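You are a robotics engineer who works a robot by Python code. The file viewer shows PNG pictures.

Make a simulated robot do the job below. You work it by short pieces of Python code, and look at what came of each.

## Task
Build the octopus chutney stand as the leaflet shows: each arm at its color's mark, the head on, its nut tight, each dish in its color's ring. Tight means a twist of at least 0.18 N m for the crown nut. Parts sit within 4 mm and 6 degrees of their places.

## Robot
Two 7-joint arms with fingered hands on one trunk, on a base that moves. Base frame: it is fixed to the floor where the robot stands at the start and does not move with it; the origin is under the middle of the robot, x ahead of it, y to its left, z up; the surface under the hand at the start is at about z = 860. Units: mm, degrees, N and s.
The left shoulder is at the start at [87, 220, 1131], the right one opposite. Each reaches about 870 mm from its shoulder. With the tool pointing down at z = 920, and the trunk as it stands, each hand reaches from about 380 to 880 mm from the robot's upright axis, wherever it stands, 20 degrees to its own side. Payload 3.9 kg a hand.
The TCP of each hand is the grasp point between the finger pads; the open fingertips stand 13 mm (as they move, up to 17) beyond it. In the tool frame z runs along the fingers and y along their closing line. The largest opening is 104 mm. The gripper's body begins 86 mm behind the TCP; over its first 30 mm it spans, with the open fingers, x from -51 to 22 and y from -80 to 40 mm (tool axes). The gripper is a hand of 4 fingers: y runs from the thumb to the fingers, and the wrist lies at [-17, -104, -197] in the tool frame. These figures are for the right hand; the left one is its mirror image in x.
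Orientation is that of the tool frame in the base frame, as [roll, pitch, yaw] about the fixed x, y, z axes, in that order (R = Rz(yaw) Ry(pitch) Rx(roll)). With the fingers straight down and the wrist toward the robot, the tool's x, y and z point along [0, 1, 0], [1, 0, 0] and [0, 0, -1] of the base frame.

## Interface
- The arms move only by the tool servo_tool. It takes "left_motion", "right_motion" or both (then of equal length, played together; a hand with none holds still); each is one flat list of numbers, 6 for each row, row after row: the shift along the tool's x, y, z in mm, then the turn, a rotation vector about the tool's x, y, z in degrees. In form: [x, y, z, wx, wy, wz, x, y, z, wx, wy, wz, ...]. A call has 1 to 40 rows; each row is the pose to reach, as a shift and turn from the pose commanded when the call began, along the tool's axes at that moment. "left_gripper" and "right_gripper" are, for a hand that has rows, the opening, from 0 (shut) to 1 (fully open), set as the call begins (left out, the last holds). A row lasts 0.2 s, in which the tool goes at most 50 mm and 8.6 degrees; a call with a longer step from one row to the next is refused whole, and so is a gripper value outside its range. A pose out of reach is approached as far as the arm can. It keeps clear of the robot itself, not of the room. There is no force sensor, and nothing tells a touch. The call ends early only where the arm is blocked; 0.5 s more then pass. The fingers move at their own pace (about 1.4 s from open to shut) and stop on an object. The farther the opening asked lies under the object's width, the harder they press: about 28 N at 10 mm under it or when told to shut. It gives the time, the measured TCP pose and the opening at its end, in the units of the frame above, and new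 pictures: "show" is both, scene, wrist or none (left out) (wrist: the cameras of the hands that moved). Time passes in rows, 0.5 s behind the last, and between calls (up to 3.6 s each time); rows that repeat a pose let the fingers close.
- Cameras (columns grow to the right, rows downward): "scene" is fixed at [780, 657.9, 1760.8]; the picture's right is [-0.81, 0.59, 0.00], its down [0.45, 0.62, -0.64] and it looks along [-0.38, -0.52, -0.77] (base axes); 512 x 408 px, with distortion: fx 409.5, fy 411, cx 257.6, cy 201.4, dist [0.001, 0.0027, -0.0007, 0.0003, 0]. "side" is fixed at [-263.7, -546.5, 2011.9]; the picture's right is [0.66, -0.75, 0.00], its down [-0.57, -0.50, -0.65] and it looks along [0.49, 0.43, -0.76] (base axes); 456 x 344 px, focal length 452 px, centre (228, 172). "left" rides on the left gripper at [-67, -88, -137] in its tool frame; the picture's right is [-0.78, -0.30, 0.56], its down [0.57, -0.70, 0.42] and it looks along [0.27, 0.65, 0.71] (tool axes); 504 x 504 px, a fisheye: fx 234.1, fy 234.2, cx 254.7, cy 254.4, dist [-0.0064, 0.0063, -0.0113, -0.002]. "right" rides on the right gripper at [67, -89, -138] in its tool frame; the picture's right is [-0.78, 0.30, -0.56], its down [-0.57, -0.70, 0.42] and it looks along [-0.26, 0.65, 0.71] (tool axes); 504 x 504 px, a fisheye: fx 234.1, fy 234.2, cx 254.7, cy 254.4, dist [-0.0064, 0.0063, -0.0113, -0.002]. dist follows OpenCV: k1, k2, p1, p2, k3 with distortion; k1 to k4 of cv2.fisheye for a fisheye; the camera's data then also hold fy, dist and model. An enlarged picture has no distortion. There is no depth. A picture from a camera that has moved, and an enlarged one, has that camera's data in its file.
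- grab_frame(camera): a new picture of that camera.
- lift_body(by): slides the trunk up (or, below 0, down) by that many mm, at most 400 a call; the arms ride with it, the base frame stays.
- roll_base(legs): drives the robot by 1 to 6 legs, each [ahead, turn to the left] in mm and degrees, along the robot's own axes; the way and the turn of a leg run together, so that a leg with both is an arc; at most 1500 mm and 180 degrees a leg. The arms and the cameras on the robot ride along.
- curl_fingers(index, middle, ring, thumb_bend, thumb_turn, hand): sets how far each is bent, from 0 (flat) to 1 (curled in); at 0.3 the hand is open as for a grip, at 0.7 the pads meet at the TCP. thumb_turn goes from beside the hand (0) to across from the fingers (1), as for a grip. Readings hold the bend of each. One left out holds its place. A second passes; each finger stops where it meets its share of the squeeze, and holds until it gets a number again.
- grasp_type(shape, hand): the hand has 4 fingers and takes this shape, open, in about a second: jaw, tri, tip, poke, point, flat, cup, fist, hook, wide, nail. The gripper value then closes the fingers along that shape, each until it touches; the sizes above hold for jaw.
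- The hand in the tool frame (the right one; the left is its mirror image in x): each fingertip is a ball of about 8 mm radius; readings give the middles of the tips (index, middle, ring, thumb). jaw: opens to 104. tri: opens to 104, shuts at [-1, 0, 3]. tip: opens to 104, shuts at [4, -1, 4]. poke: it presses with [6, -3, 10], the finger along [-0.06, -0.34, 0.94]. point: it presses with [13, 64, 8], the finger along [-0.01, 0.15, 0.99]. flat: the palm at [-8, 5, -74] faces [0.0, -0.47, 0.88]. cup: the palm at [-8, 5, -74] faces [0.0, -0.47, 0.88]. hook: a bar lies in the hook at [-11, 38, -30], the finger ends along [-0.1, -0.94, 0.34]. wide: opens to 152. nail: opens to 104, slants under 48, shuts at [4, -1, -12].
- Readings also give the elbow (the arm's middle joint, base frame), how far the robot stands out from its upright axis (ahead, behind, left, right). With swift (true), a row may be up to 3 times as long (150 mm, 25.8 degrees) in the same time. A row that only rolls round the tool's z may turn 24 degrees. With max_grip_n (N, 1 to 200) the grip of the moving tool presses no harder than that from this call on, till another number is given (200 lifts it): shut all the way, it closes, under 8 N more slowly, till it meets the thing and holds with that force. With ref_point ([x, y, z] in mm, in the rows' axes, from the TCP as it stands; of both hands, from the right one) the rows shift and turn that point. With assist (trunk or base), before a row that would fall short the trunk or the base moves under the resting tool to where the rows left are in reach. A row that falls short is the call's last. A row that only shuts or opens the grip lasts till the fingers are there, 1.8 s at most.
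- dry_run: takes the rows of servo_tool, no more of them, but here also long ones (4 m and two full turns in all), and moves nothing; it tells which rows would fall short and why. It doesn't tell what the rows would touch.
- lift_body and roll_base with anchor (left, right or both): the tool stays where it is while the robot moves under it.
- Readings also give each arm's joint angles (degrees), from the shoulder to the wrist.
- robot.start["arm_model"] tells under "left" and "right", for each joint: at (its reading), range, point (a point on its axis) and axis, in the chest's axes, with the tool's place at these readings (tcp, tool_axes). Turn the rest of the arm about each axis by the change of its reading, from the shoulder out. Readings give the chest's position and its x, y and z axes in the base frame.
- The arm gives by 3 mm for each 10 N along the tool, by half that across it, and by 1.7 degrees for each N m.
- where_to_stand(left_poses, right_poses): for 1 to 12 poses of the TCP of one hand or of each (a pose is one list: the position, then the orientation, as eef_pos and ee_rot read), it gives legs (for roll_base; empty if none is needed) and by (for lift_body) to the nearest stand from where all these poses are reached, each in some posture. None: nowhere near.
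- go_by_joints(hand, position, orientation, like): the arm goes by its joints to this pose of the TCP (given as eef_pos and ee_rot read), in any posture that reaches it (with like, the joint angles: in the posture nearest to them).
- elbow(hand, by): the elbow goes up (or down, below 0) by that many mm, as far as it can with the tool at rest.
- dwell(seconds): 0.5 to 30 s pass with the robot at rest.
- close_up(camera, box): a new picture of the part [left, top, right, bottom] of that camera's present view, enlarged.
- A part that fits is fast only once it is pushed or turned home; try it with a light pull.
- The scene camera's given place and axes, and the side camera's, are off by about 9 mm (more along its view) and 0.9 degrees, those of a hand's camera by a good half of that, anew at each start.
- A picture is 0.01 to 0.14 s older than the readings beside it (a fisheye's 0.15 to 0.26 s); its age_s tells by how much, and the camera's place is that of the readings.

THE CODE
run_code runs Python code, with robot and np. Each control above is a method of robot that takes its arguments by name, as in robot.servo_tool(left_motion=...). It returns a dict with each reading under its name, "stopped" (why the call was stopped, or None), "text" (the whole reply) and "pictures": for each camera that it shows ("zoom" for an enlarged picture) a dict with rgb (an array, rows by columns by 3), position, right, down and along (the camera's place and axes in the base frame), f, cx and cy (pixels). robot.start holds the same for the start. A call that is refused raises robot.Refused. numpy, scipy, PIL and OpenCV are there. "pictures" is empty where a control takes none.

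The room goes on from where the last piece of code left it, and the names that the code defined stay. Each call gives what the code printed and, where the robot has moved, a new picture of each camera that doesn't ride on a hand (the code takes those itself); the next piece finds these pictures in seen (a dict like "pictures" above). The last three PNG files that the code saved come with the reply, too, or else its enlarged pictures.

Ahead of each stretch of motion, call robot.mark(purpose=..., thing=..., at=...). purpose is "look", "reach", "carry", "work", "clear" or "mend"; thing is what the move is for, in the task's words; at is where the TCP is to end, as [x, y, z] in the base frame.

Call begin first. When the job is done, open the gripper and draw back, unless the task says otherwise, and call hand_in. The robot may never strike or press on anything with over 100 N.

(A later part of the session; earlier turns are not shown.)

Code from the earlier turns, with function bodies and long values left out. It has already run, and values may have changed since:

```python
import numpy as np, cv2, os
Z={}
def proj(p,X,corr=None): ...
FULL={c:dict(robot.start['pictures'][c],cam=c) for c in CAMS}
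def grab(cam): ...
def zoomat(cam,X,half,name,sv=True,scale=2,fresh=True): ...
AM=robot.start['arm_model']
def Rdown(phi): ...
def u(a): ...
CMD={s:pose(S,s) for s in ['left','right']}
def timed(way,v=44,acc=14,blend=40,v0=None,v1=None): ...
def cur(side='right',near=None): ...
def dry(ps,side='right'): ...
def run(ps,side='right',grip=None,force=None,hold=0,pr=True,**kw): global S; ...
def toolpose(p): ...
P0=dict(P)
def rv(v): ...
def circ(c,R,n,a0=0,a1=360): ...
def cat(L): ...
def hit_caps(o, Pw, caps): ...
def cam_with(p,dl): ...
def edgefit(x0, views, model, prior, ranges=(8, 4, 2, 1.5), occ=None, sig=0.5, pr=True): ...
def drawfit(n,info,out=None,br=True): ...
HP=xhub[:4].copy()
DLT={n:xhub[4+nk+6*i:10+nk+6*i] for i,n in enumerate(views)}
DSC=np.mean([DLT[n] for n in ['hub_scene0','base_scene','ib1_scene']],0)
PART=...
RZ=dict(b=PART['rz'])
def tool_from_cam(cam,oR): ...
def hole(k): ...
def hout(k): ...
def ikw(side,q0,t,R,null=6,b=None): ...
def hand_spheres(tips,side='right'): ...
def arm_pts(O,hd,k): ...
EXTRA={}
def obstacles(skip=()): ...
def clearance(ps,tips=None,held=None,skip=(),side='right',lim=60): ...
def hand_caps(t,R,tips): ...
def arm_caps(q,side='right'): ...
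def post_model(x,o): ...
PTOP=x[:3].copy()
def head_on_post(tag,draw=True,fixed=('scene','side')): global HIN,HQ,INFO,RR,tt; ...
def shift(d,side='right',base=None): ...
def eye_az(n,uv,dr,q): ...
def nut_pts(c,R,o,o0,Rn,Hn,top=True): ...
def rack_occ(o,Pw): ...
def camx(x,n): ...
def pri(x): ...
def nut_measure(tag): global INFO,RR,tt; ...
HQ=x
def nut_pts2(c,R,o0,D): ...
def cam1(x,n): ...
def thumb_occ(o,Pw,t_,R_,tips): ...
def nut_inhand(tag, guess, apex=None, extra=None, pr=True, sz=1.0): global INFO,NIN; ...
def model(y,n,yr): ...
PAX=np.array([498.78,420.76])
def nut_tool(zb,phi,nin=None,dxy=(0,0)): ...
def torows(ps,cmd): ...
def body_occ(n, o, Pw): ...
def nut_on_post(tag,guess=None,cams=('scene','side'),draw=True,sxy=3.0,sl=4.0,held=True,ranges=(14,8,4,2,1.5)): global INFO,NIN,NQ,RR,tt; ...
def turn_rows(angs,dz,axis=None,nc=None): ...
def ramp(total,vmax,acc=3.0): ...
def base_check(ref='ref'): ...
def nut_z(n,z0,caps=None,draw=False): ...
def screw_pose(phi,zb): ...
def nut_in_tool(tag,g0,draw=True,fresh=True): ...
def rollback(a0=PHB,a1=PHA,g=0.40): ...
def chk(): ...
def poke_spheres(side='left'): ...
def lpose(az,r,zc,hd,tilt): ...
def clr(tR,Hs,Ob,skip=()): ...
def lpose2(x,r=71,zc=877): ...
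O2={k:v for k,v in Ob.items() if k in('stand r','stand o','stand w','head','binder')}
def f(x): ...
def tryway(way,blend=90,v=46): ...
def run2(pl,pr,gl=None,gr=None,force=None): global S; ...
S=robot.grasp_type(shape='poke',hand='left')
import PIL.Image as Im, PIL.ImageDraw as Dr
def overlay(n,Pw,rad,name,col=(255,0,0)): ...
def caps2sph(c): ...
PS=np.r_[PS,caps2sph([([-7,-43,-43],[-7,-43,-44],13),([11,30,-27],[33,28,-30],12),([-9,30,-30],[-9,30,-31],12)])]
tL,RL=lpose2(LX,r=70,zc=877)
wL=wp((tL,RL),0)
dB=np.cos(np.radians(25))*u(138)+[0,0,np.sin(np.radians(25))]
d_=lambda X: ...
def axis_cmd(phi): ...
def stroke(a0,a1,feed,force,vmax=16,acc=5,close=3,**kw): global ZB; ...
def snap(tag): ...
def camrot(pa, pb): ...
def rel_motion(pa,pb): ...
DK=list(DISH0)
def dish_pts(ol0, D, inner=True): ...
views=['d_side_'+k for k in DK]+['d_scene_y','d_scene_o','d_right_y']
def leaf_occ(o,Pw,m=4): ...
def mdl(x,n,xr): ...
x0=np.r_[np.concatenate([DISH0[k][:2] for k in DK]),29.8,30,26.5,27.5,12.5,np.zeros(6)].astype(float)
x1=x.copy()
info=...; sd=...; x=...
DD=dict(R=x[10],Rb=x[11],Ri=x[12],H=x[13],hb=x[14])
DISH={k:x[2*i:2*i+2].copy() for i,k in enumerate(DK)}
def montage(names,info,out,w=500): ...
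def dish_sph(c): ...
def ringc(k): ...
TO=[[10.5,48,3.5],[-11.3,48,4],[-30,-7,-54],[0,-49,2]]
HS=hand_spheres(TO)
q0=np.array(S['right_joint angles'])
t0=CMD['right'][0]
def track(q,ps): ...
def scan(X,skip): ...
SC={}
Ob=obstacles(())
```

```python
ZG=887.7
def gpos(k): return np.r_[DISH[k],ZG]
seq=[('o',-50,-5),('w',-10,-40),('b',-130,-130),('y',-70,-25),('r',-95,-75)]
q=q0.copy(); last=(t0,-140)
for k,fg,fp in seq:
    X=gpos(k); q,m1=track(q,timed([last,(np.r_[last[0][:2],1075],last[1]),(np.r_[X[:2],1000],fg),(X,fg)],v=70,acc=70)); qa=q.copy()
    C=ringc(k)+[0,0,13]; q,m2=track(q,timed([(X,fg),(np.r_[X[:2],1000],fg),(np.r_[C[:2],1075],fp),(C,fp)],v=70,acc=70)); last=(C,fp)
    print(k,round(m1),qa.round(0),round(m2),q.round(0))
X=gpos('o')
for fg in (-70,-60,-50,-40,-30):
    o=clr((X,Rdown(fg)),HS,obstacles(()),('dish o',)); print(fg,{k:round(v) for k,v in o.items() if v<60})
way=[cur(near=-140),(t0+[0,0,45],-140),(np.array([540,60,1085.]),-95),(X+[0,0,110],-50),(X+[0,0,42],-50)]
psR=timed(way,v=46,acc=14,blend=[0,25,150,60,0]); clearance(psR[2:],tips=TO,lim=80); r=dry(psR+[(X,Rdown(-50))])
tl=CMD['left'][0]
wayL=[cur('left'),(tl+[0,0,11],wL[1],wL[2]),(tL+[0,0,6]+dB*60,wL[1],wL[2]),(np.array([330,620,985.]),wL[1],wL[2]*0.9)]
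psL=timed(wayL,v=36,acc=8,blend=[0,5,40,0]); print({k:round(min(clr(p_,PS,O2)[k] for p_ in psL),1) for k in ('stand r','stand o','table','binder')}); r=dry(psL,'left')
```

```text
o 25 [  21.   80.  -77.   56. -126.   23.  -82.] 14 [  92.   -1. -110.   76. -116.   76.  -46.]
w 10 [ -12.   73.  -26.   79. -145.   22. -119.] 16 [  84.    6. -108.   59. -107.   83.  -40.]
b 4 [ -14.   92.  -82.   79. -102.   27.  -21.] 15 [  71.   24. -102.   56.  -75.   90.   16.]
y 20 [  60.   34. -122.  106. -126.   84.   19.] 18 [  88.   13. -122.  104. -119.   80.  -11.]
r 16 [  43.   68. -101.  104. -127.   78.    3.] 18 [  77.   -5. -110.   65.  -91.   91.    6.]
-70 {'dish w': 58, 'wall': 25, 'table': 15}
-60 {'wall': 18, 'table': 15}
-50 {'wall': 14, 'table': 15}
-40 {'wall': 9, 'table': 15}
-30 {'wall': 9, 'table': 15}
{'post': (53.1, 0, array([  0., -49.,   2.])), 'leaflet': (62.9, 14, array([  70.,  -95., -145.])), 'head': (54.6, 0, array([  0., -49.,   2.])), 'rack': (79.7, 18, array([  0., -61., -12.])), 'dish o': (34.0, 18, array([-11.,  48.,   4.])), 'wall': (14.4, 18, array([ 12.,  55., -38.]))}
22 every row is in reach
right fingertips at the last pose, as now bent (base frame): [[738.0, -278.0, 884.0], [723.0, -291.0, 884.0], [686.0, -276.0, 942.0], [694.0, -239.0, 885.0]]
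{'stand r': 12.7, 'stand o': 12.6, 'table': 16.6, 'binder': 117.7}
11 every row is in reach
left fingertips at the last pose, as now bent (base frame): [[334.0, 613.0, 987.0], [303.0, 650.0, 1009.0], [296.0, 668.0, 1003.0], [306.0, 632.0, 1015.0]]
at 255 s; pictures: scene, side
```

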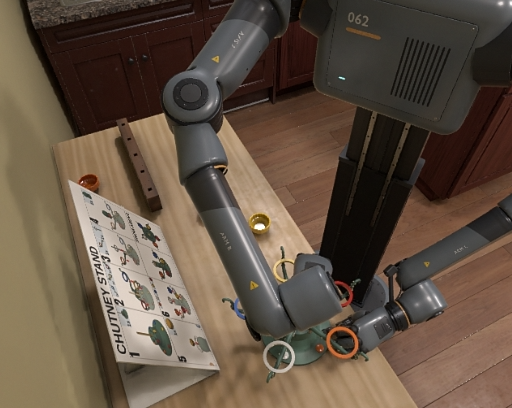

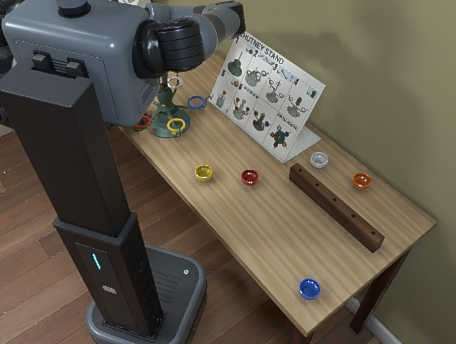

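```python
zoomat('side',np.r_[720,-170,900],55,'corner_side'); p=Z['corner_side']
im=Im.fromarray(p['rgb']).resize((p['rgb'].shape[1]*2,p['rgb'].shape[0]*2),Im.LANCZOS); d=Dr.Draw(im)
for y_ in range(-420,20,20):
    a=proj(p,np.array([840+0.19*y_,y_,860.]))[0]*2; d.ellipse([a[0]-2,a[1]-2,a[0]+2,a[1]+2],fill=(255,0,0))
for k_ in ('Lbr','Ltr'):
    a=proj(p,P0[k_])[0]*2; d.ellipse([a[0]-3,a[1]-3,a[0]+3,a[1]+3],fill=(0,255,0))
im.save('corner_side.png')
for fg in (-90,-80,-75,-70,-65):
    o=clr((X,Rdown(fg)),HS,{'wall':np.array([np.r_[840+0.19*y_,y_,z_,0] for y_ in np.linspace(-450,0,90) for z_ in np.linspace(865,1200,60)])}); print(fg,o)
```

```text
-90 {'wall': -1.9849672023084821, 'table': 15.200000000000045}
-80 {'wall': 17.24754635252527, 'table': 15.200000000000045}
-75 {'wall': 27.22260133392902, 'table': 15.200000000000045}
-70 {'wall': 26.816409222485632, 'table': 15.200000000000045}
-65 {'wall': 23.255526042106297, 'table': 15.200000000000045}
at 255 s; pictures: corner_side.png
```

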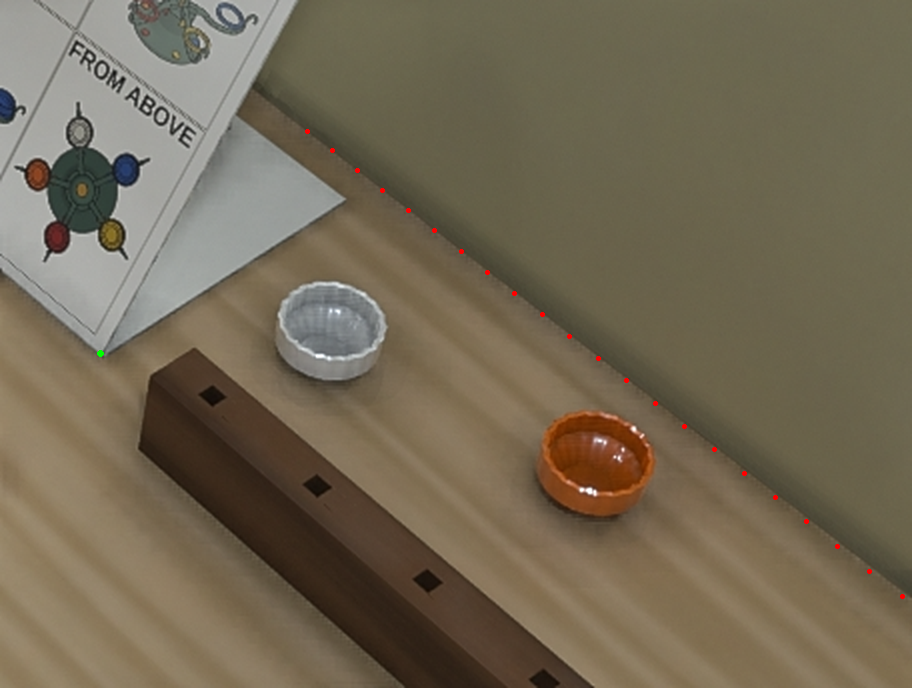

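```python
FG=-65; X=gpos('o')
way=[cur(near=-140),(t0+[0,0,48],-140),(np.array([535,60,1085.]),-90),(X+[-15,5,115],FG),(X+[0,0,40],FG)]
psR=timed(way,v=46,acc=14,blend=[0,25,150,70,0]); clearance(psR,tips=TO,lim=50); r=dry(psR+[(X,Rdown(FG))])
if 'every row' in r['text']:
    robot.mark(purpose='reach',thing='orange dish',at=[float(v) for v in X])
    ok=run2(psL,psR+[psR[-1]],gr=0.78,force=200)
def dish_in_tool(tag,g0,draw=True,tilt=False,fresh=True,wide=(24,14,8,4,3,2),half=80):
    p=grab('right') if fresh else FULL['right']; t_,R_=toolpose(p); n=tag+'_dr'; g0=np.array(g0,float)
    zoomat('right',t_+R_@(g0[:3]-[0,0,8]),half,n,sv=False,fresh=False); oR=cam_with(Z[n],np.zeros(6)); t_,R_=tool_from_cam('right',oR)
    tips=S['right_fingertips']; caps=[(a_,b_,r_+0.5) for a_,b_,r_ in hand_caps(t_,R_,tips)]; g=np.r_[g0[:3],0,0] if len(g0)==3 else g0
    Fl=np.diag([1,-1,-1.])
    def model(x,n,xr):
        Rd=R_@rv([x[3],x[4],0])@Fl; P_,T_=dish_pts((R_@Fl).T@(oR[0]-(t_+R_@xr[:3])),DD); return oR,P_@Rd.T+t_+R_@x[:3],T_@Rd.T
    best=None
    for d in ([0,0,0],[-3,0,0],[3,0,0],[0,3,0],[0,-3,0],[0,0,3],[0,0,-3]):
        x,sd,info=edgefit(g+np.r_[d,0,0],[n],model,lambda x:np.r_[(x[:3]-g[:3])/[6,6,4],(x[3:]-g[3:])/(4 if tilt else 0.3)],wide,lambda x,n,o,Pw:hit_caps(o,Pw,caps)|thumb_occ(o,Pw,t_,R_,tips),sig=1.5,pr=False)
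        sc=int((np.abs(info[n][3][info[n][2]])<2).sum())
        if best is None or sc>best[0]: best=(sc,x,sd,info)
    if draw: drawfit(n,best[3],br=False)
    print('dish in tool',best[1].round(2),'sd',best[2].round(2),'inl',best[0],'of',best[3][n][2].sum()); return best[1]
xd=dish_in_tool('o1',[0,0,53.1])
```

```text
{'post': (37.0, 0, array([-11.,  48.,   4.])), 'head': (29.3, 0, array([-11.,  48.,   4.])), 'dish o': (32.3, 20, array([-11.,  48.,   4.])), 'wall': (21.5, 20, array([ 11.,  56., -20.]))}
22 every row is in reach
right fingertips at the last pose, as now bent (base frame): [[733.0, -284.0, 884.0], [715.0, -293.0, 884.0], [683.0, -269.0, 942.0], [700.0, -235.0, 885.0]]
t 260.4 stop None pos [332.1, 617.9, 985.5] rot [147.9, 34.3, 89.2] w 0.0
  q [-37.8, 62.8, -29.8, 111.0, 25.8, 27.9, 39.5] chest [129.3, 255.8, 1437.9] base [131.0, 254.7, 22.7]
  tips [[-6.9, 0.0, 2.7], [11.4, -4.5, -46.0], [29.3, -7.2, -54.1], [-6.8, -4.3, -39.7]] bend [0.71, 0.93, 0.95, 1.0, 1.0]
  err [ 2.1 -2.1  0.5] [-0.31 -0.18 -0.3 ]
t 260.4 stop None pos [712.7, -263.3, 930.0] rot [-179.9, -0.2, 25.0] w 82.1
  q [48.3, 84.4, -113.0, 62.8, -112.2, 28.9, -67.3] chest [129.3, 255.8, 1437.9] base [131.0, 254.7, 22.7]
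  tips [[11.1, 48.9, 4.4], [-11.3, 48.2, 3.9], [-29.5, -6.8, -54.1], [-0.2, -49.1, 2.8]] bend [0.39, 0.39, 0.95, 0.38, 0.99]
  err [-0.17 -0.88  2.3 ] [ 0.18 -0.14  0.  ]
dish in tool [-2.26  2.04 54.25  0.08  0.1 ] sd [0.18 0.27 0.49 0.26 0.26] inl 98 of 99
at 260 s; pictures: scene, side, o1_dr_fit.png
```

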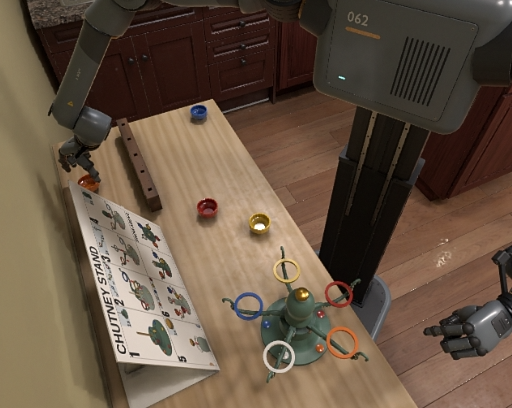

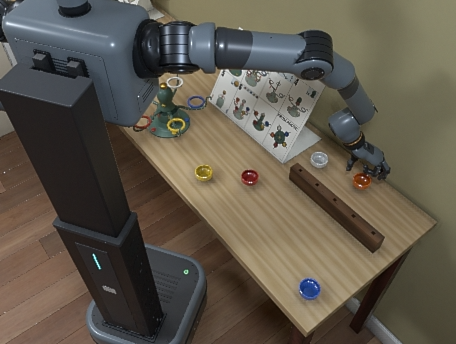

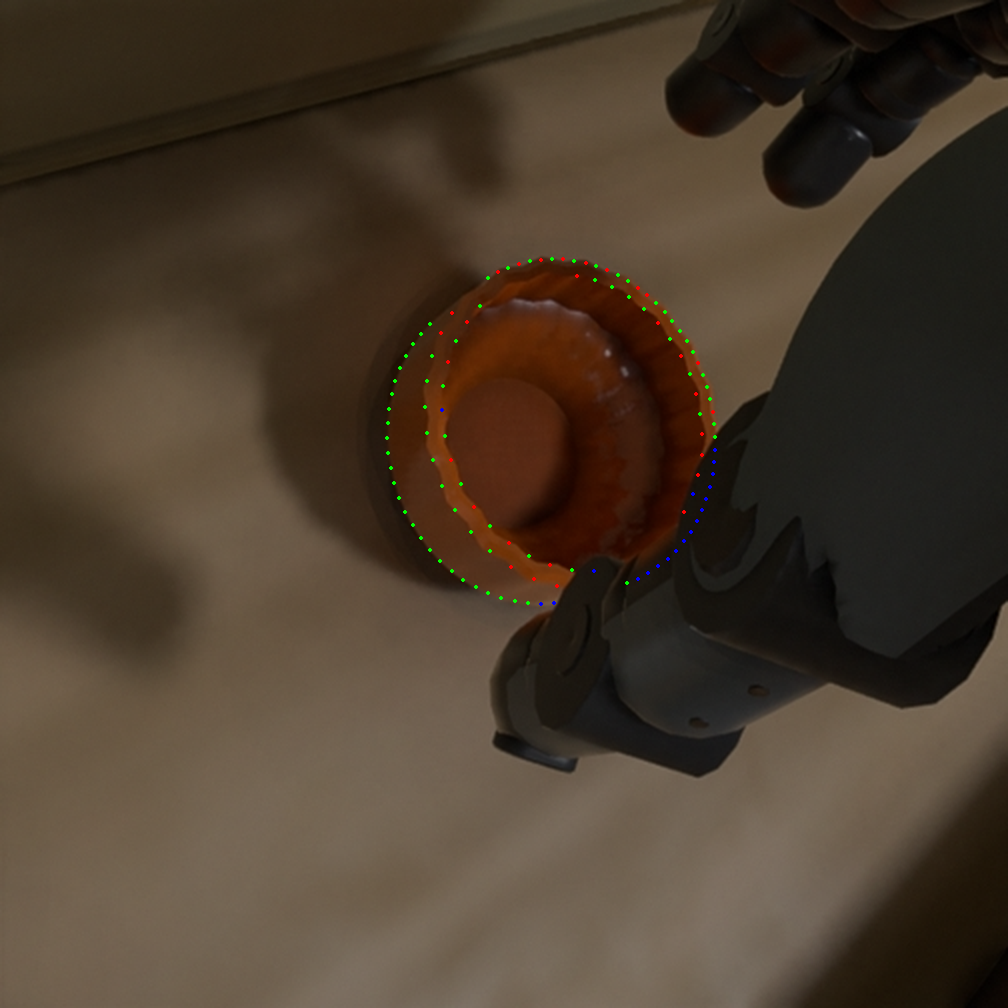

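```python
zoomat('scene',HP[:3]+[0,0,10],75,'st_scene',sv=False); zoomat('side',HP[:3]+[0,0,10],34,'st_side',sv=False); zoomat('left',HP[:3]+[0,0,20],110,'st_left')
PD=PART
def ring_pts(ol0,Ro=30.4,Ri=24.5,hh=6):
    az=np.degrees(np.arctan2(ol0[1],ol0[0]))
    return cat([circ([0,0,0],Ro,30,az+88,az+278),circ([0,0,-hh],Ro,24,az-75,az+80),circ([0,0,0],Ri,20,az-65,az+70),circ([0,0,-hh],Ri,14,az+130,az+235)])
views=['st_scene','st_side']
def camd(n): return cam_with(Z[n],DSC if 'scene' in n else DLT['hub_side0'])
def mdl(x,n,xr):
    oR=camd(n); L=[]
    for k in ('owbyr' if 'scene' in n else 'wby'):
        c=np.r_[x[:2]+x[4]*u(hout(k)+x[3])[:2],HP[2]+RZ[k]+x[2]]; P_,T_=ring_pts(oR[0]-ringc(k)); L.append((P_+c,T_))
    return (oR,)+cat(L)
x,sd,info=edgefit([HP[0],HP[1],-0.5,0,106],views,mdl,lambda x:np.r_[(x[:2]-HP[:2])/3,(x[2]+0.5)/1.5,x[3]/2,(x[4]-106)/0.7],(8,5,3,2,1.5),lambda x,n,o,Pw:hit_caps(o,Pw,[(HQ[:3],HQ[:3]+[0,0,70],31)]),sig=0.5)
print(x,sd); ST=x.copy(); montage(views,info,'st_fit',w=900)
RING={k:np.r_[x[:2]+x[4]*u(hout(k)+x[3])[:2],HP[2]+RZ[k]+x[2]] for k in 'owbyr'}; print(RING)
PAX0=PAX.copy(); PAX=PAX+ST[:2]-HP[:2]; zoomat('side',np.r_[PAX,1040],12,'n_side',sv=False); print('nut',nut_z('n_side',PTOP[2]-3.8))
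```

```text
st_scene n 438 med|e| 0.12 inl 405
   st_side n 245 med|e| 0.17 inl 235
[498.4  420.8    0.31  -0.67 106.25] [0.03 0.03 0.04 0.01 0.03]
{'o': array([478.16, 525.1 , 981.17]), 'w': array([591.35, 472.28, 970.17]), 'b': array([576.09, 348.31, 959.11]), 'y': array([453.47, 324.52, 948.37]), 'r': array([392.95, 433.78, 937.27])}
nut (np.float64(-3.71), np.float64(-0.25), 81)
at 260 s; pictures: st_left.png, st_fit.png
```

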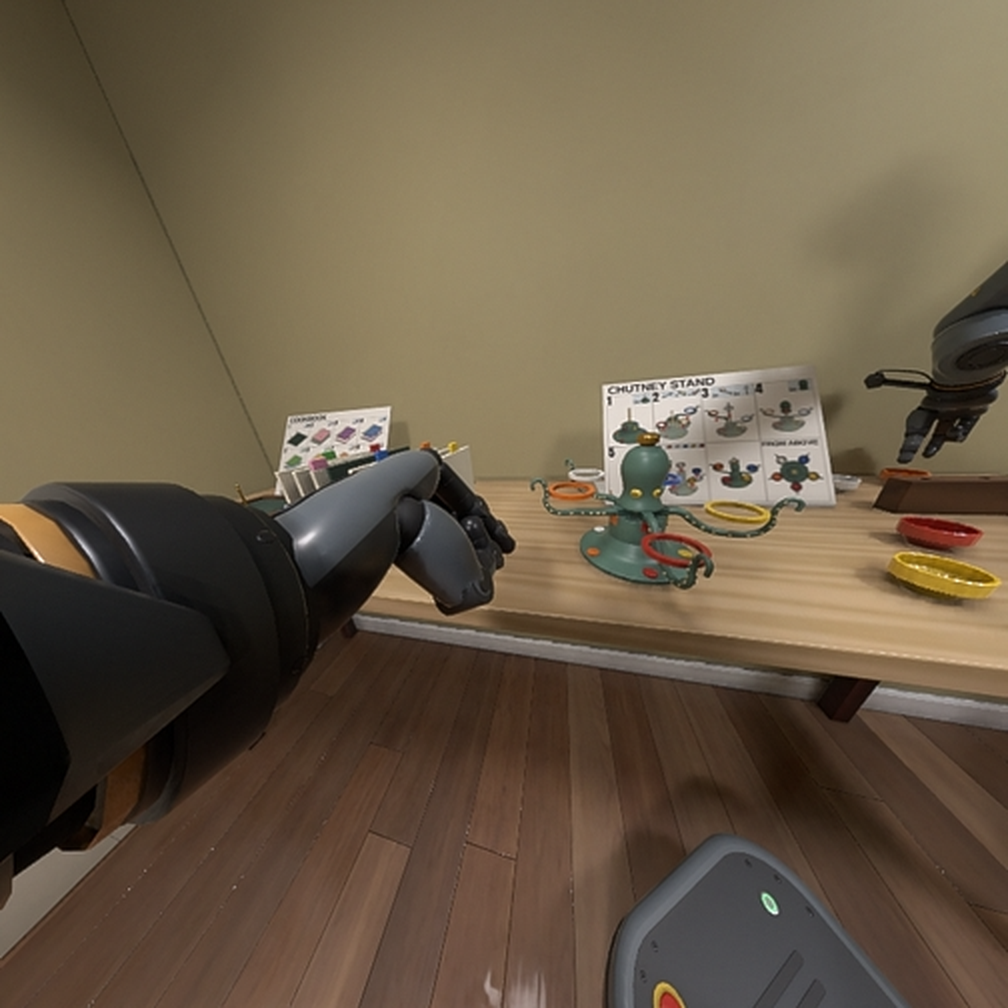

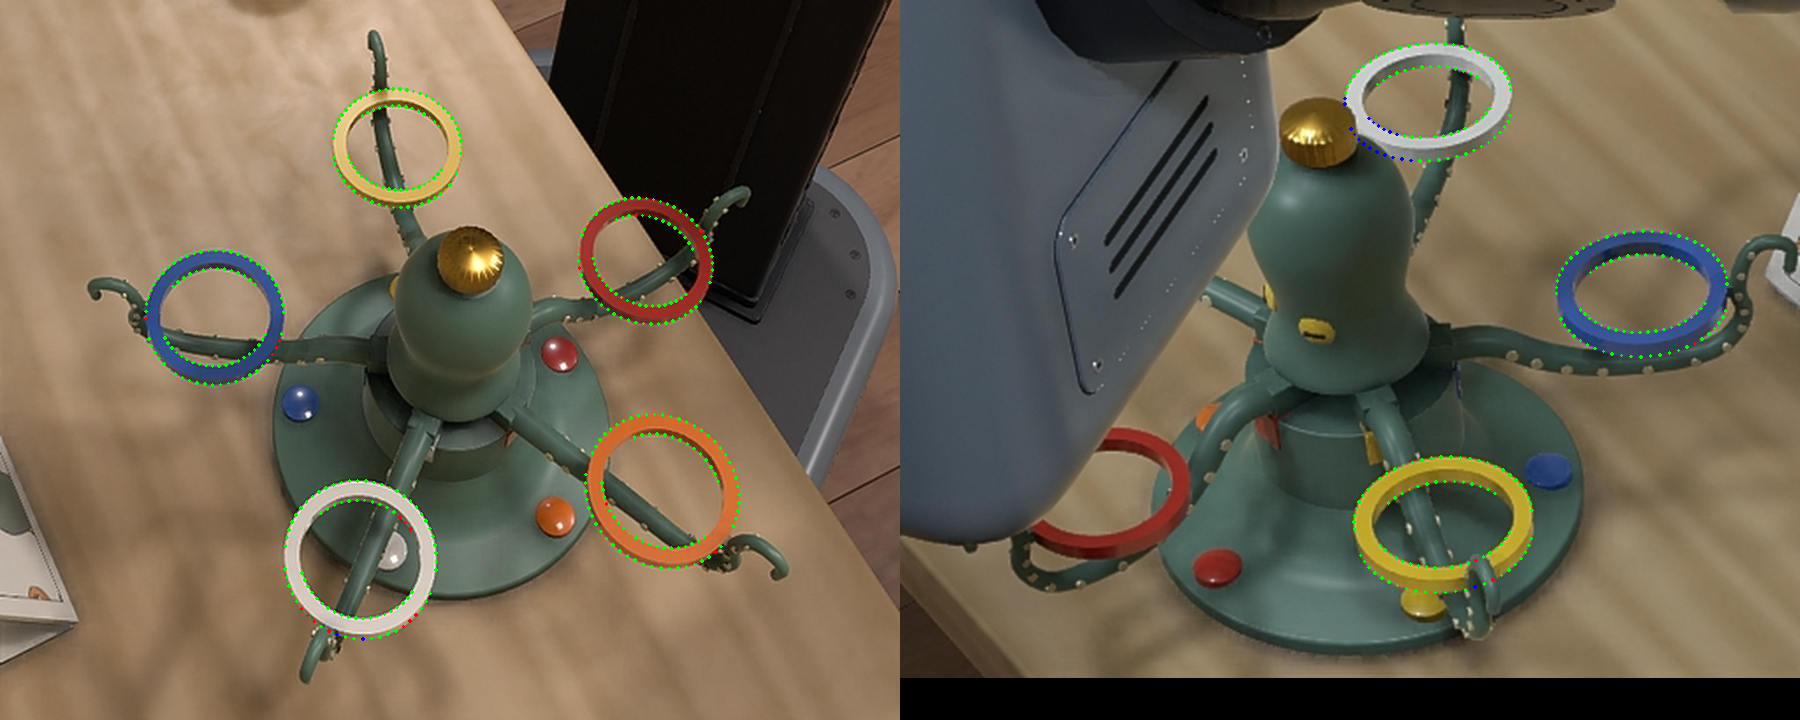

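```python
DIN=np.array([-1.3,1.8,13.1])
def descend(xd,gain=0.9):
    tc,Rc=CMD['right']; d=Rc@(xd[:3]-DIN); d[:2]*=gain; f=cur()[1]
    return timed([(tc,f),(tc+[d[0],d[1],d[2]*0.5],f),(tc+d,f)],v=22,acc=9,blend=15)
ps=descend(xd); robot.mark(purpose='reach',thing='orange dish',at=[float(v) for v in ps[-1][0]])
ok=run(ps)
if ok: ok=run([CMD['right']]*2,grip=0,force=10)
xh=dish_in_tool('o2',DIN,tilt=True,wide=(14,8,4,3,2)); zoomat('side',np.r_[DISH['o'],890],22,'o2_side')
```

```text
t 261.5 stop None pos [712.3, -260.2, 886.8] rot [-179.8, -0.2, 25.0] w 82.1
  q [43.0, 76.2, -112.0, 53.5, -109.6, 26.1, -67.1] chest [129.3, 255.8, 1437.9] base [131.0, 254.7, 22.7]
  tips [[11.1, 48.9, 4.4], [-11.3, 48.2, 3.9], [-29.5, -6.8, -54.1], [-0.2, -49.1, 2.8]] bend [0.39, 0.39, 0.95, 0.38, 0.99]
  err [0.12 2.78 0.25] [ 0.27 -0.1   0.  ]
t 263.8 stop None pos [712.2, -260.7, 887.2] rot [-179.9, -0.2, 25.0] w 48.1
  q [43.0, 76.3, -112.1, 53.6, -109.8, 26.1, -66.8] chest [129.2, 255.8, 1437.9] base [131.0, 254.7, 22.7]
  tips [[9.2, 29.3, 3.7], [-11.4, 30.0, 4.3], [-29.8, -6.7, -60.1], [-0.4, -36.8, 3.1]] bend [0.53, 0.53, 0.99, 0.49, 1.0]
  err [0.02 2.28 0.65] [ 0.18 -0.14  0.  ]
dish in tool [-0.89 -1.35 11.88  0.35 -0.08] sd [0.24 0.68 0.89 0.64 0.6 ] inl 71 of 71
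at 264 s; pictures: scene, side, o2_dr_fit.png, o2_side.png
```

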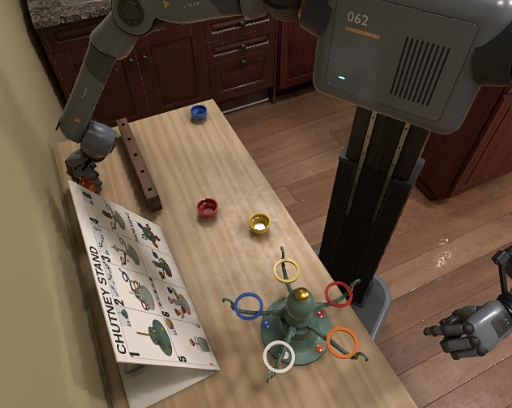

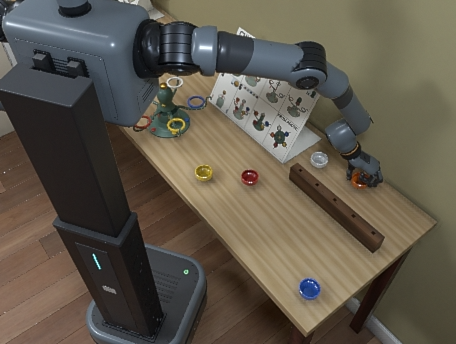

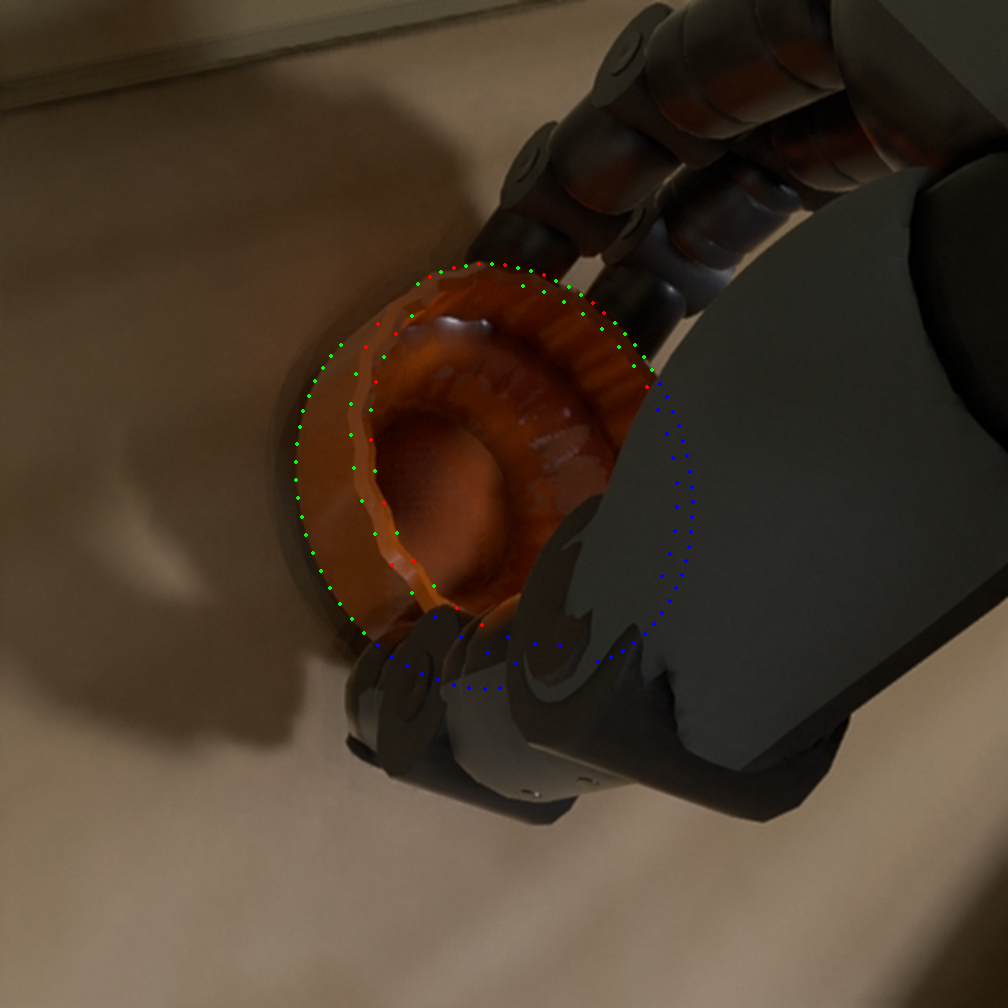

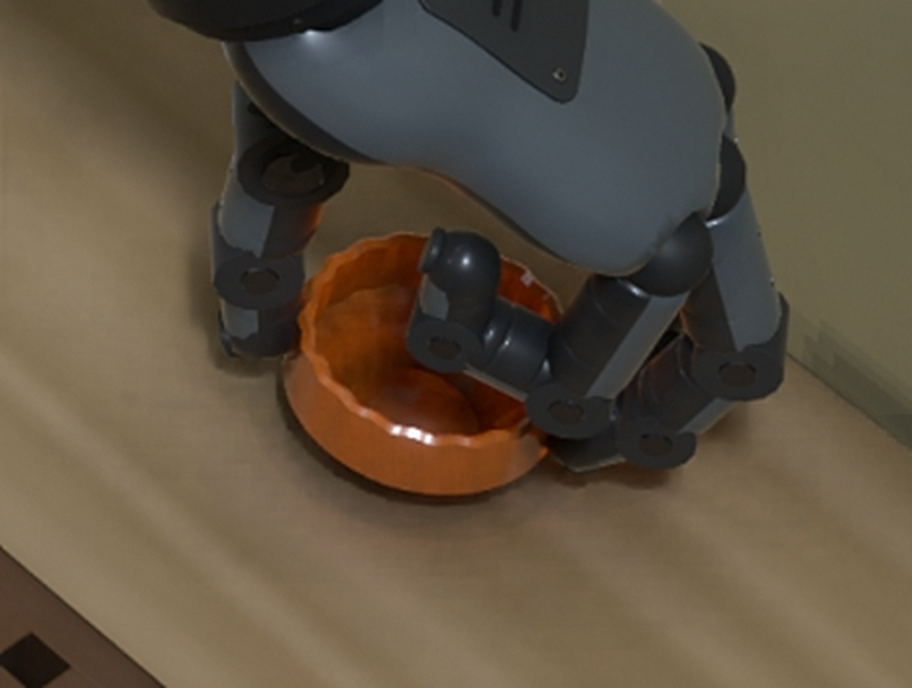

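```python
zoomat('left',np.r_[DISH['r'],875],26,'d_left_r'); zoomat('left',RING['y']+[0,0,0],36,'ring_left_y'); zoomat('left',RING['o']+[0,0,0],32,'ring_left_o')
```

```text
at 264 s; pictures: d_left_r.png, ring_left_y.png, ring_left_o.png
```

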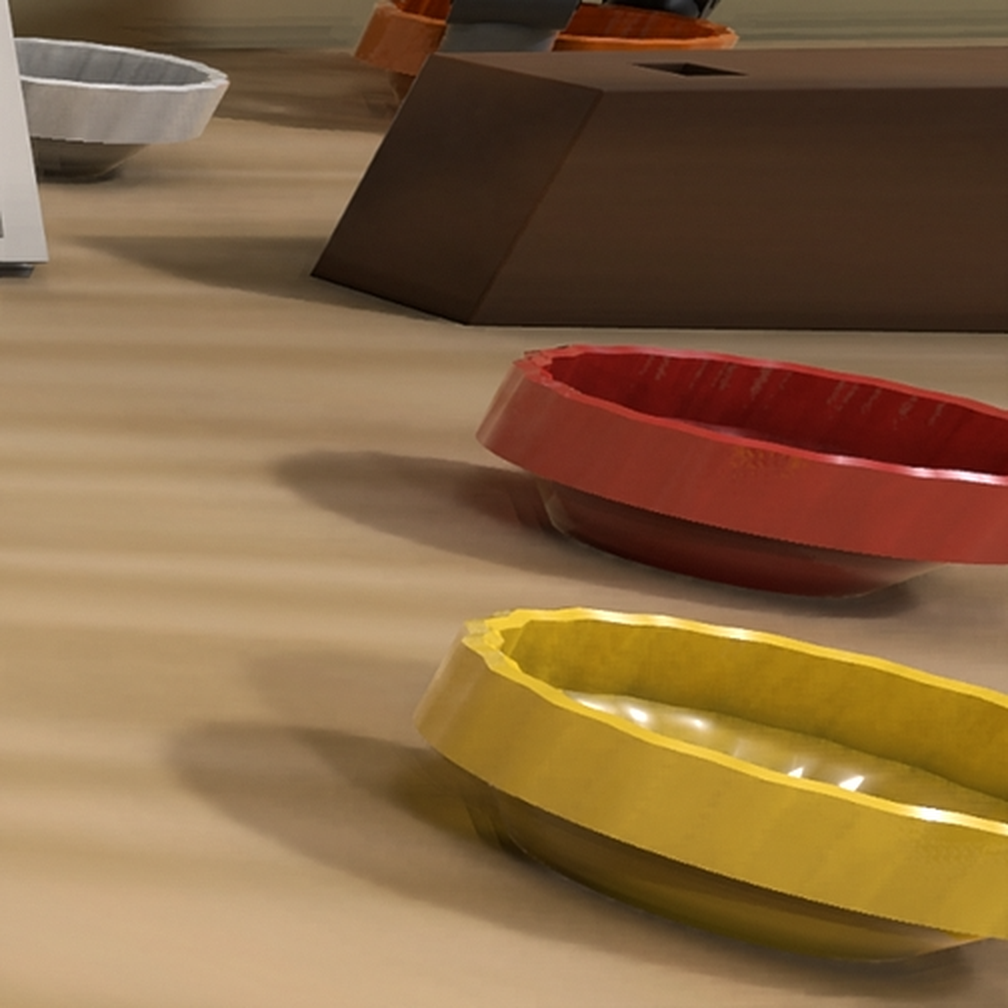

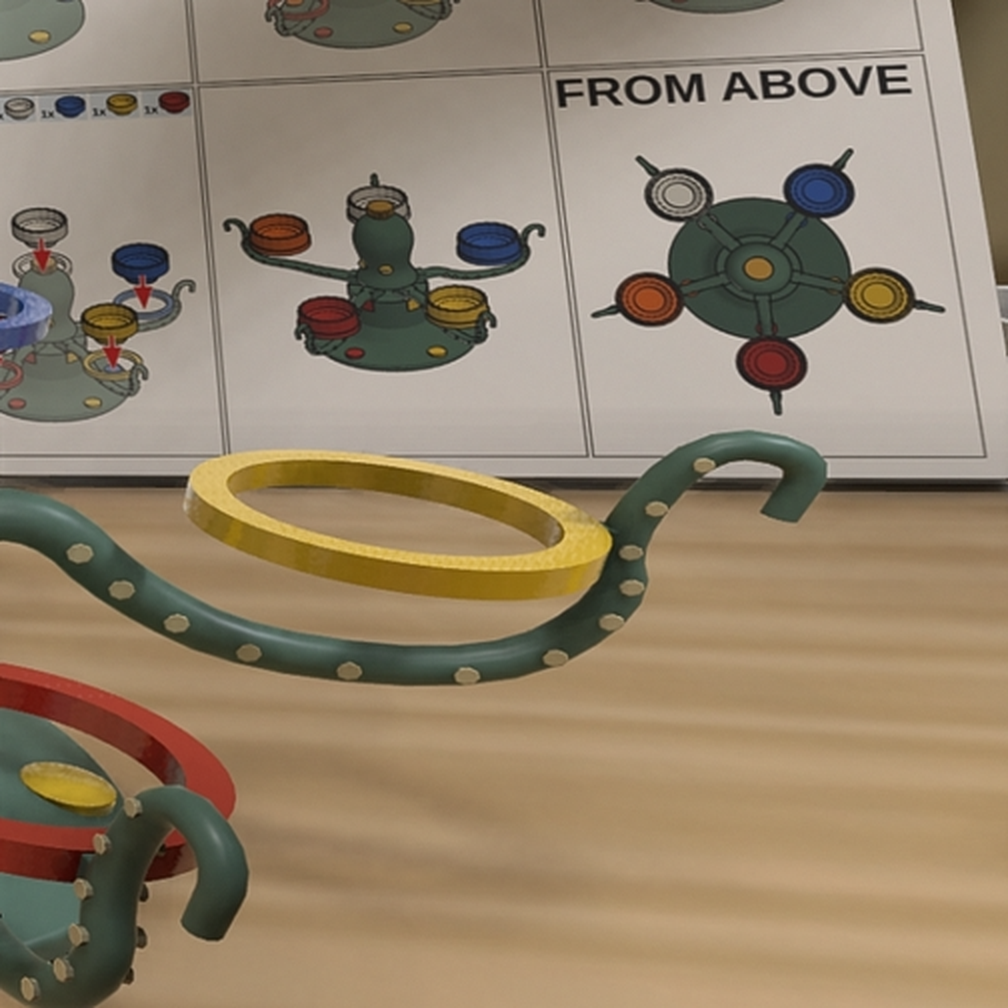

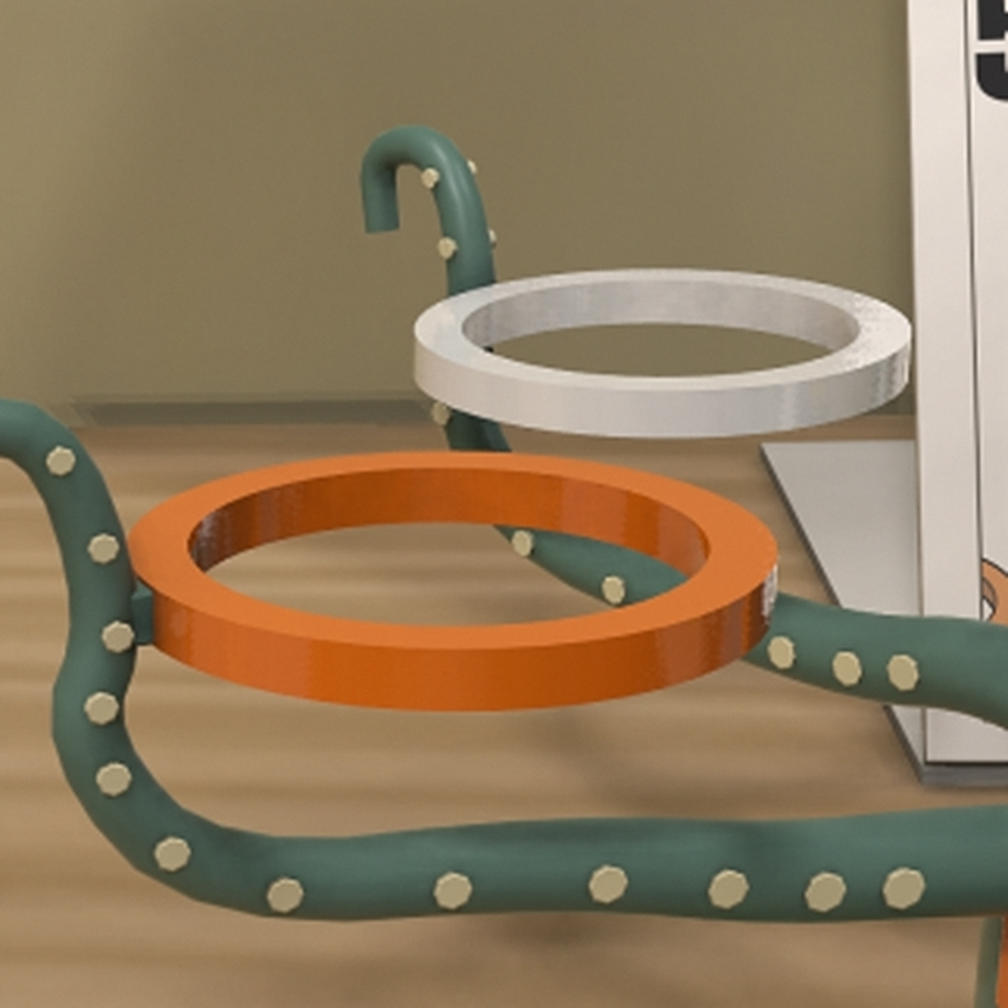

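```python
HP[:2]=ST[:2]; HP[3]+=ST[3]; HQ[:2]+=PAX-PAX0
def held_sph(xh): return np.array([np.r_[xh[:3]+r_*u(a)+[0,0,z_],5] for a in range(0,360,30) for r_,z_ in ((24,-11),(24,-4),(14,10))])
def carry_plan(k,fp,mids,xh,up=24,bias=1.5,blend=None):
    tc,fc,_=cur(near=PHI[0]); R=Rdown(fp); T=RING[k]+[0,0,up]-bias*u(hout(k))-R@xh[:3]
    way=[(tc,fc)]+[(np.array(m[:3],float),m[3]) for m in mids(tc,T)]+[(T,fp)]
    ps=timed(way,v=46,acc=12,blend=blend or [0]+[90]*(len(way)-2)+[0])
    clearance(ps[1:],held=held_sph(xh),skip=('dish '+k,),lim=45); r=dry(ps+[(T-[0,0,up],R)]); return ps,'every row' in r['text']
PHI=[-65]
ps,okd=carry_plan('o',-5,lambda tc,T:[(*(tc+[-8,0,95]),-65),(545,80,1095,-40),(490,430,1100,-10),(*T[:2],1085,-5)],xh,blend=[0,70,150,60,45,0])
print(np.array([p[0] for p in ps]).round(0)[-12:])
```

```text
{'post': (36.0, 18, array([-8., 11., 22.])), 'stand o': (12.1, 23, array([-15.,  -1.,  22.])), 'head': (42.3, 18, array([-8., 11., 22.])), 'wall': (29.4, 0, array([ 11.,  48., -35.]))}
26 every row is in reach
right fingertips at the last pose, as now bent (base frame): [[509.0, 531.0, 989.0], [509.0, 511.0, 989.0], [470.0, 495.0, 1053.0], [443.0, 528.0, 990.0]]
[[ 534.  165. 1094.]
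 [ 525.  209. 1097.]
 [ 518.  253. 1097.]
 [ 511.  298. 1098.]
 [ 504.  342. 1099.]
 [ 497.  386. 1099.]
 [ 491.  431. 1098.]
 [ 485.  475. 1093.]
 [ 481.  513. 1076.]
 [ 480.  524. 1047.]
 [ 480.  524. 1026.]
 [ 480.  524. 1017.]]
at 264 s; pictures: scene, side
```

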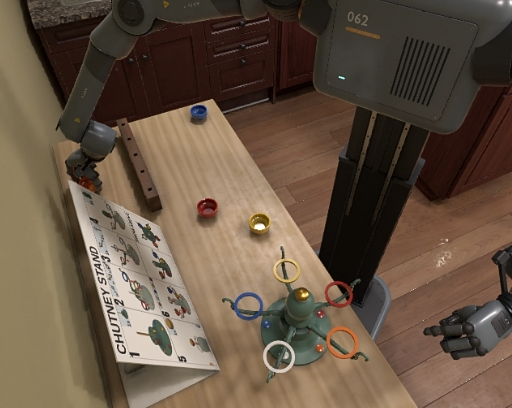

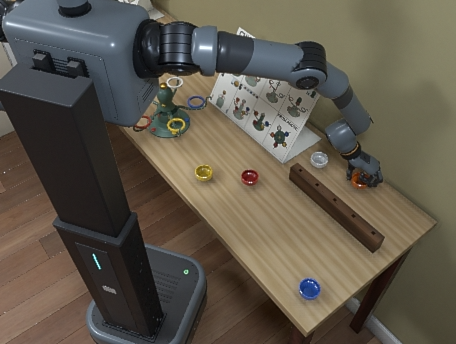

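```python
EXTRA['nut']=[np.r_[PAX,1037,14]]
INRING=[]
def over_ring(k,tag,xh,cams=('right','left','scene'),draw=True,seated=False,g0=None):
    # joint fit: dish (band bottom) relative to its ring's top
    tc,Rc=CMD['right']; C=RING[k]; c0=C.copy() if seated else tc+Rc@xh[:3]
    if g0 is not None: c0=C+g0
    views=[]; d0={}; tips=S['right_fingertips']; tr,Rr=tc,Rc
    for cam in cams:
        p=grab(cam); n=tag+'_'+cam; dl=np.zeros(6)
        if cam=='right' and not seated:
            t_,R_=toolpose(p); dl[:3]=tc-t_
        if cam=='scene': dl=DSC.copy()
        if cam=='side': dl=DLT['hub_side0'].copy()
        if cam=='left': dl=DLEFT.copy()
        D_=np.linalg.norm(p['position']-C); half=(p['f'] if cam in('scene','side') else 234)*62/D_
        zoomat(cam,(C+c0)/2+[0,0,6]-dl[:3],half,n,sv=False,fresh=False); views.append(n); d0[n]=dl
    hc=[(a_,b_,r_+1) for a_,b_,r_ in hand_caps(tc,Rc,tips)]; ac=arm_caps(np.array(S['right_joint angles'])); head=[(HQ[:3],HQ[:3]+[0,0,60],30),(HQ[:3]+[0,0,90],HQ[:3]+[0,0,92],15)]
    oth=[(RING[j]+[0,0,6],RING[j]+[0,0,7],31) for j in INRING if j!=k]; ND_={}
    def cam_(x,n):
        i=views.index(n); return cam_with(Z[n],d0[n]+np.r_[x[5+3*i:8+3*i],0,0,0])
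    def model(x,n,xr):
        oR=cam_(x,n); o0=cam_(xr,n)[0]; Rd=rv([x[3],x[4],0]); P1,T1=dish_pts(o0-C-xr[:3],DD); P2,T2=ring_pts(o0-C); ND_[n]=len(P1)
        return oR,np.r_[P1@Rd.T+C+x[:3],P2+C],np.r_[T1@Rd.T,T2]
    def occ(x,n,o,Pw):
        m=hit_caps(o,Pw,hc+head+oth)
        m|=thumb_occ(o,Pw,tc,Rc,tips) if n.endswith('right') else hit_caps(o,Pw,ac)
        c=C+x[:3]; D=Pw[ND_[n]:]; h_=np.zeros(len(D),bool)
        for z_,r_ in ((16,29.5),(12,29.5),(8,29.5),(4,29.5),(0,29.3),(-4,23.5),(-9,21.5),(-14,18)):
            s=(c[2]+z_-D[:,2])/(o[2]-D[:,2]); Q=D+(o-D)*s[:,None]; h_|=(s>-1e-3)&(np.linalg.norm(Q[:,:2]-c[:2],axis=1)<r_)
        m[ND_[n]:]|=h_; return m
    g=np.r_[c0-C,0,0,np.zeros(3*len(views))]; sg=np.r_[4,4,3,3,3,np.concatenate([[3 if v.endswith(('right','left')) else 0.7]*3 for v in views])]
    x,sd,info=edgefit(g,views,model,lambda x:(x-g)/sg,(22,14,8,4,3,2),occ,sig=1.0,pr=False)
    print(k,'dish rel ring',x[:3].round(2),'radial %.1f'%(x[:3]@u(hout(k))),'tilt',x[3:5].round(1),'sd',sd[:5].round(2),[(n.split('_')[-1],int((np.abs(info[n][3][info[n][2]])<1.2).sum()),int(info[n][2].sum()),x[5+3*i:8+3*i].round(1)) for i,n in enumerate(views)])
    if draw: montage(views,info,'ring_fit',w=640)
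    return x
# left camera's offset from the ring it sees now
def mdl(x,n,xr):
    oR=cam_with(Z[n],x); k={'ring_left_y':'y','ring_left_o':'o'}[n]; P_,T_=ring_pts(oR[0]-RING[k]); return oR,P_+RING[k],T_
DLEFT,sd,info=edgefit(np.zeros(6),['ring_left_y','ring_left_o'],mdl,lambda x:x/np.r_[4,4,4,.4,.4,.4],(40,25,14,8,4,2),None,sig=0.7); print(DLEFT)
if okd:
    robot.mark(purpose='carry',thing='orange dish',at=[float(v) for v in ps[-1][0]-[0,0,24]])
    ok=run(ps,hold=1); PHI[0]=-5
xh=dish_in_tool('o3',xh,tilt=True,wide=(14,8,4,3,2),draw=False)
xr_=over_ring('o','o3',xh)
```

```text
ring_left_y n 88 med|e| 0.09 inl 84
   ring_left_o n 87 med|e| 0.09 inl 84
[-1.36 -3.5   0.75  0.27 -0.35  0.06]
t 269.3 stop None pos [481.0, 524.6, 1014.4] rot [-179.9, 0.1, 85.2] w 47.8
  q [78.9, 6.7, -94.6, 81.2, -132.5, 89.5, -53.6] chest [128.3, 258.3, 1433.4] base [131.0, 254.7, 22.6]
  tips [[9.2, 29.3, 3.7], [-10.9, 29.5, 3.9], [-29.9, -5.6, -64.6], [-0.4, -36.8, 3.1]] bend [0.54, 0.53, 1.0, 0.49, 1.0]
  err [ 1.13  0.2  -2.65] [-0.09  0.11  0.2 ]
dish in tool [-0.82 -1.6  12.4   0.45  0.58] sd [0.25 0.67 0.87 0.64 0.58] inl 70 of 71
o dish rel ring [-2.28 -2.63 24.43] radial -2.2 tilt [ 0.5 -0.1] sd [0.12 0.07 0.09 0.12 0.17] [('right', 91, 102, array([-2.9, -1. ,  1.6])), ('left', 124, 146, array([ 2.3, -0.6, -0.4])), ('scene', 59, 68, array([ 0.1, -0.2,  0.1]))]
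at 269 s; pictures: scene, side, ring_fit.png
```

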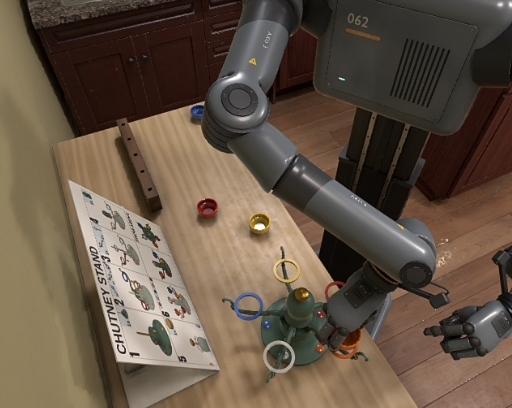

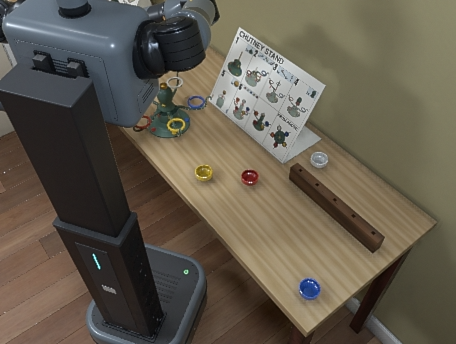

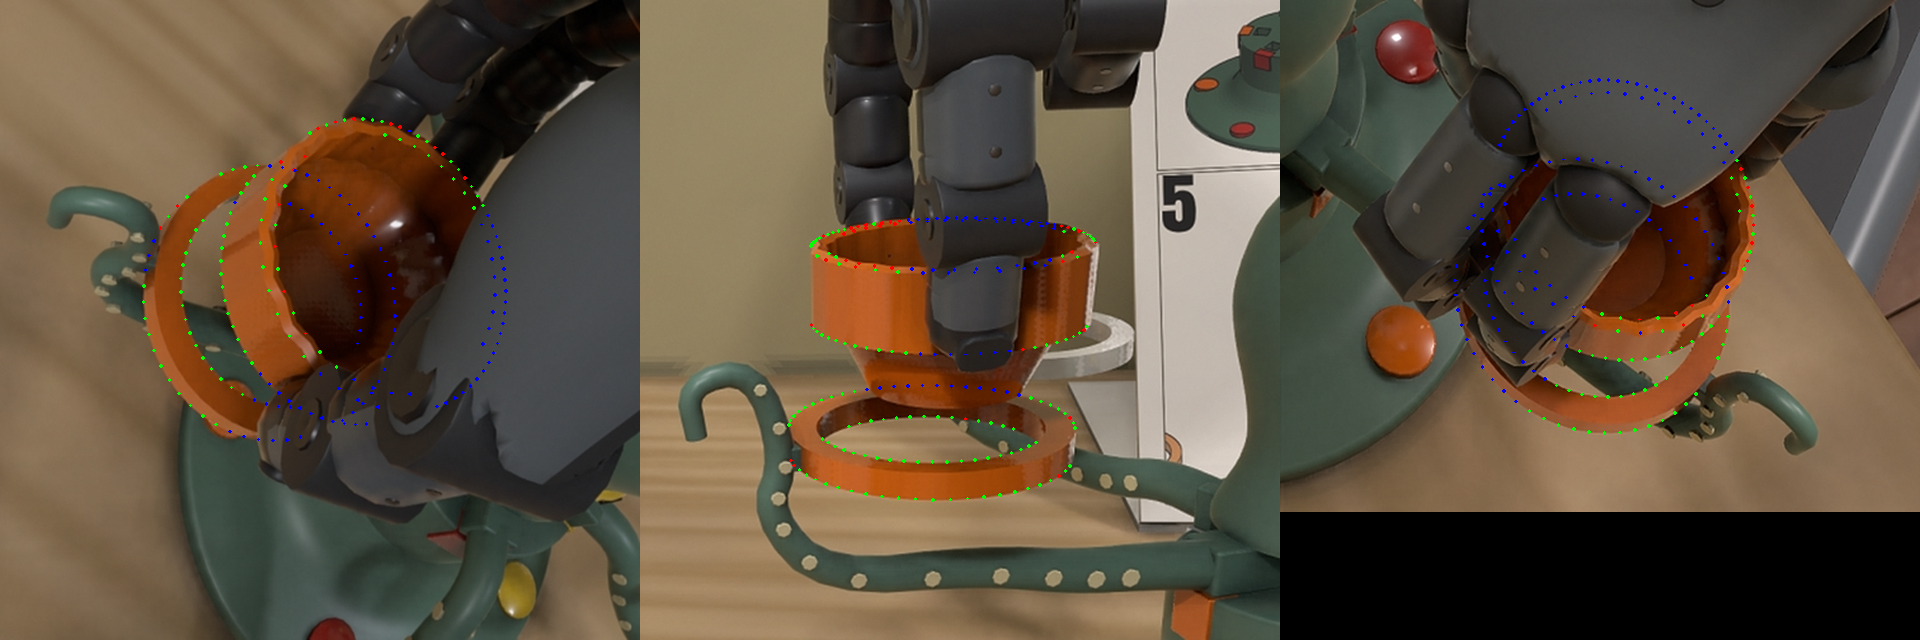

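```python
def lower(xr,gain=0.85,gap=0.4):
    tc,f,_=cur(near=PHI[0]); d=np.r_[-gain*xr[:2],-(xr[2]-gap)]
    return timed([(tc,f),(tc+[d[0],d[1],d[2]*0.45],f),(tc+d,f)],v=11,acc=4,blend=6,v1=0.8)
ps=lower(xr_); print(len(ps)); robot.mark(purpose='carry',thing='orange dish',at=[float(v) for v in ps[-1][0]])
ok=run(ps); xr_=over_ring('o','o4',xh,g0=np.array([0,0,0.4]))
```

```text
5
t 270.7 stop None pos [481.6, 526.4, 992.9] rot [-179.9, 0.0, 85.2] w 47.8
  q [75.9, 4.9, -95.5, 77.5, -135.3, 87.8, -54.2] chest [130.4, 256.1, 1436.2] base [131.0, 254.7, 22.7]
  tips [[9.2, 29.3, 3.7], [-10.9, 29.5, 3.9], [-29.9, -5.6, -64.6], [-0.4, -36.8, 3.1]] bend [0.54, 0.53, 1.0, 0.49, 1.0]
  err [-0.2  -0.24 -0.12] [0.01 0.1  0.2 ]
o dish rel ring [-0.6  -0.84  1.58] radial -0.7 tilt [ 0.4 -0.1] sd [0.14 0.08 0.1  0.13 0.18] [('right', 68, 82, array([-3.1, -1.4,  2.8])), ('left', 88, 100, array([ 1.5,  0.3, -0.3])), ('scene', 43, 55, array([-0. , -0.3,  0.1]))]
at 271 s; pictures: scene, side, ring_fit.png
```

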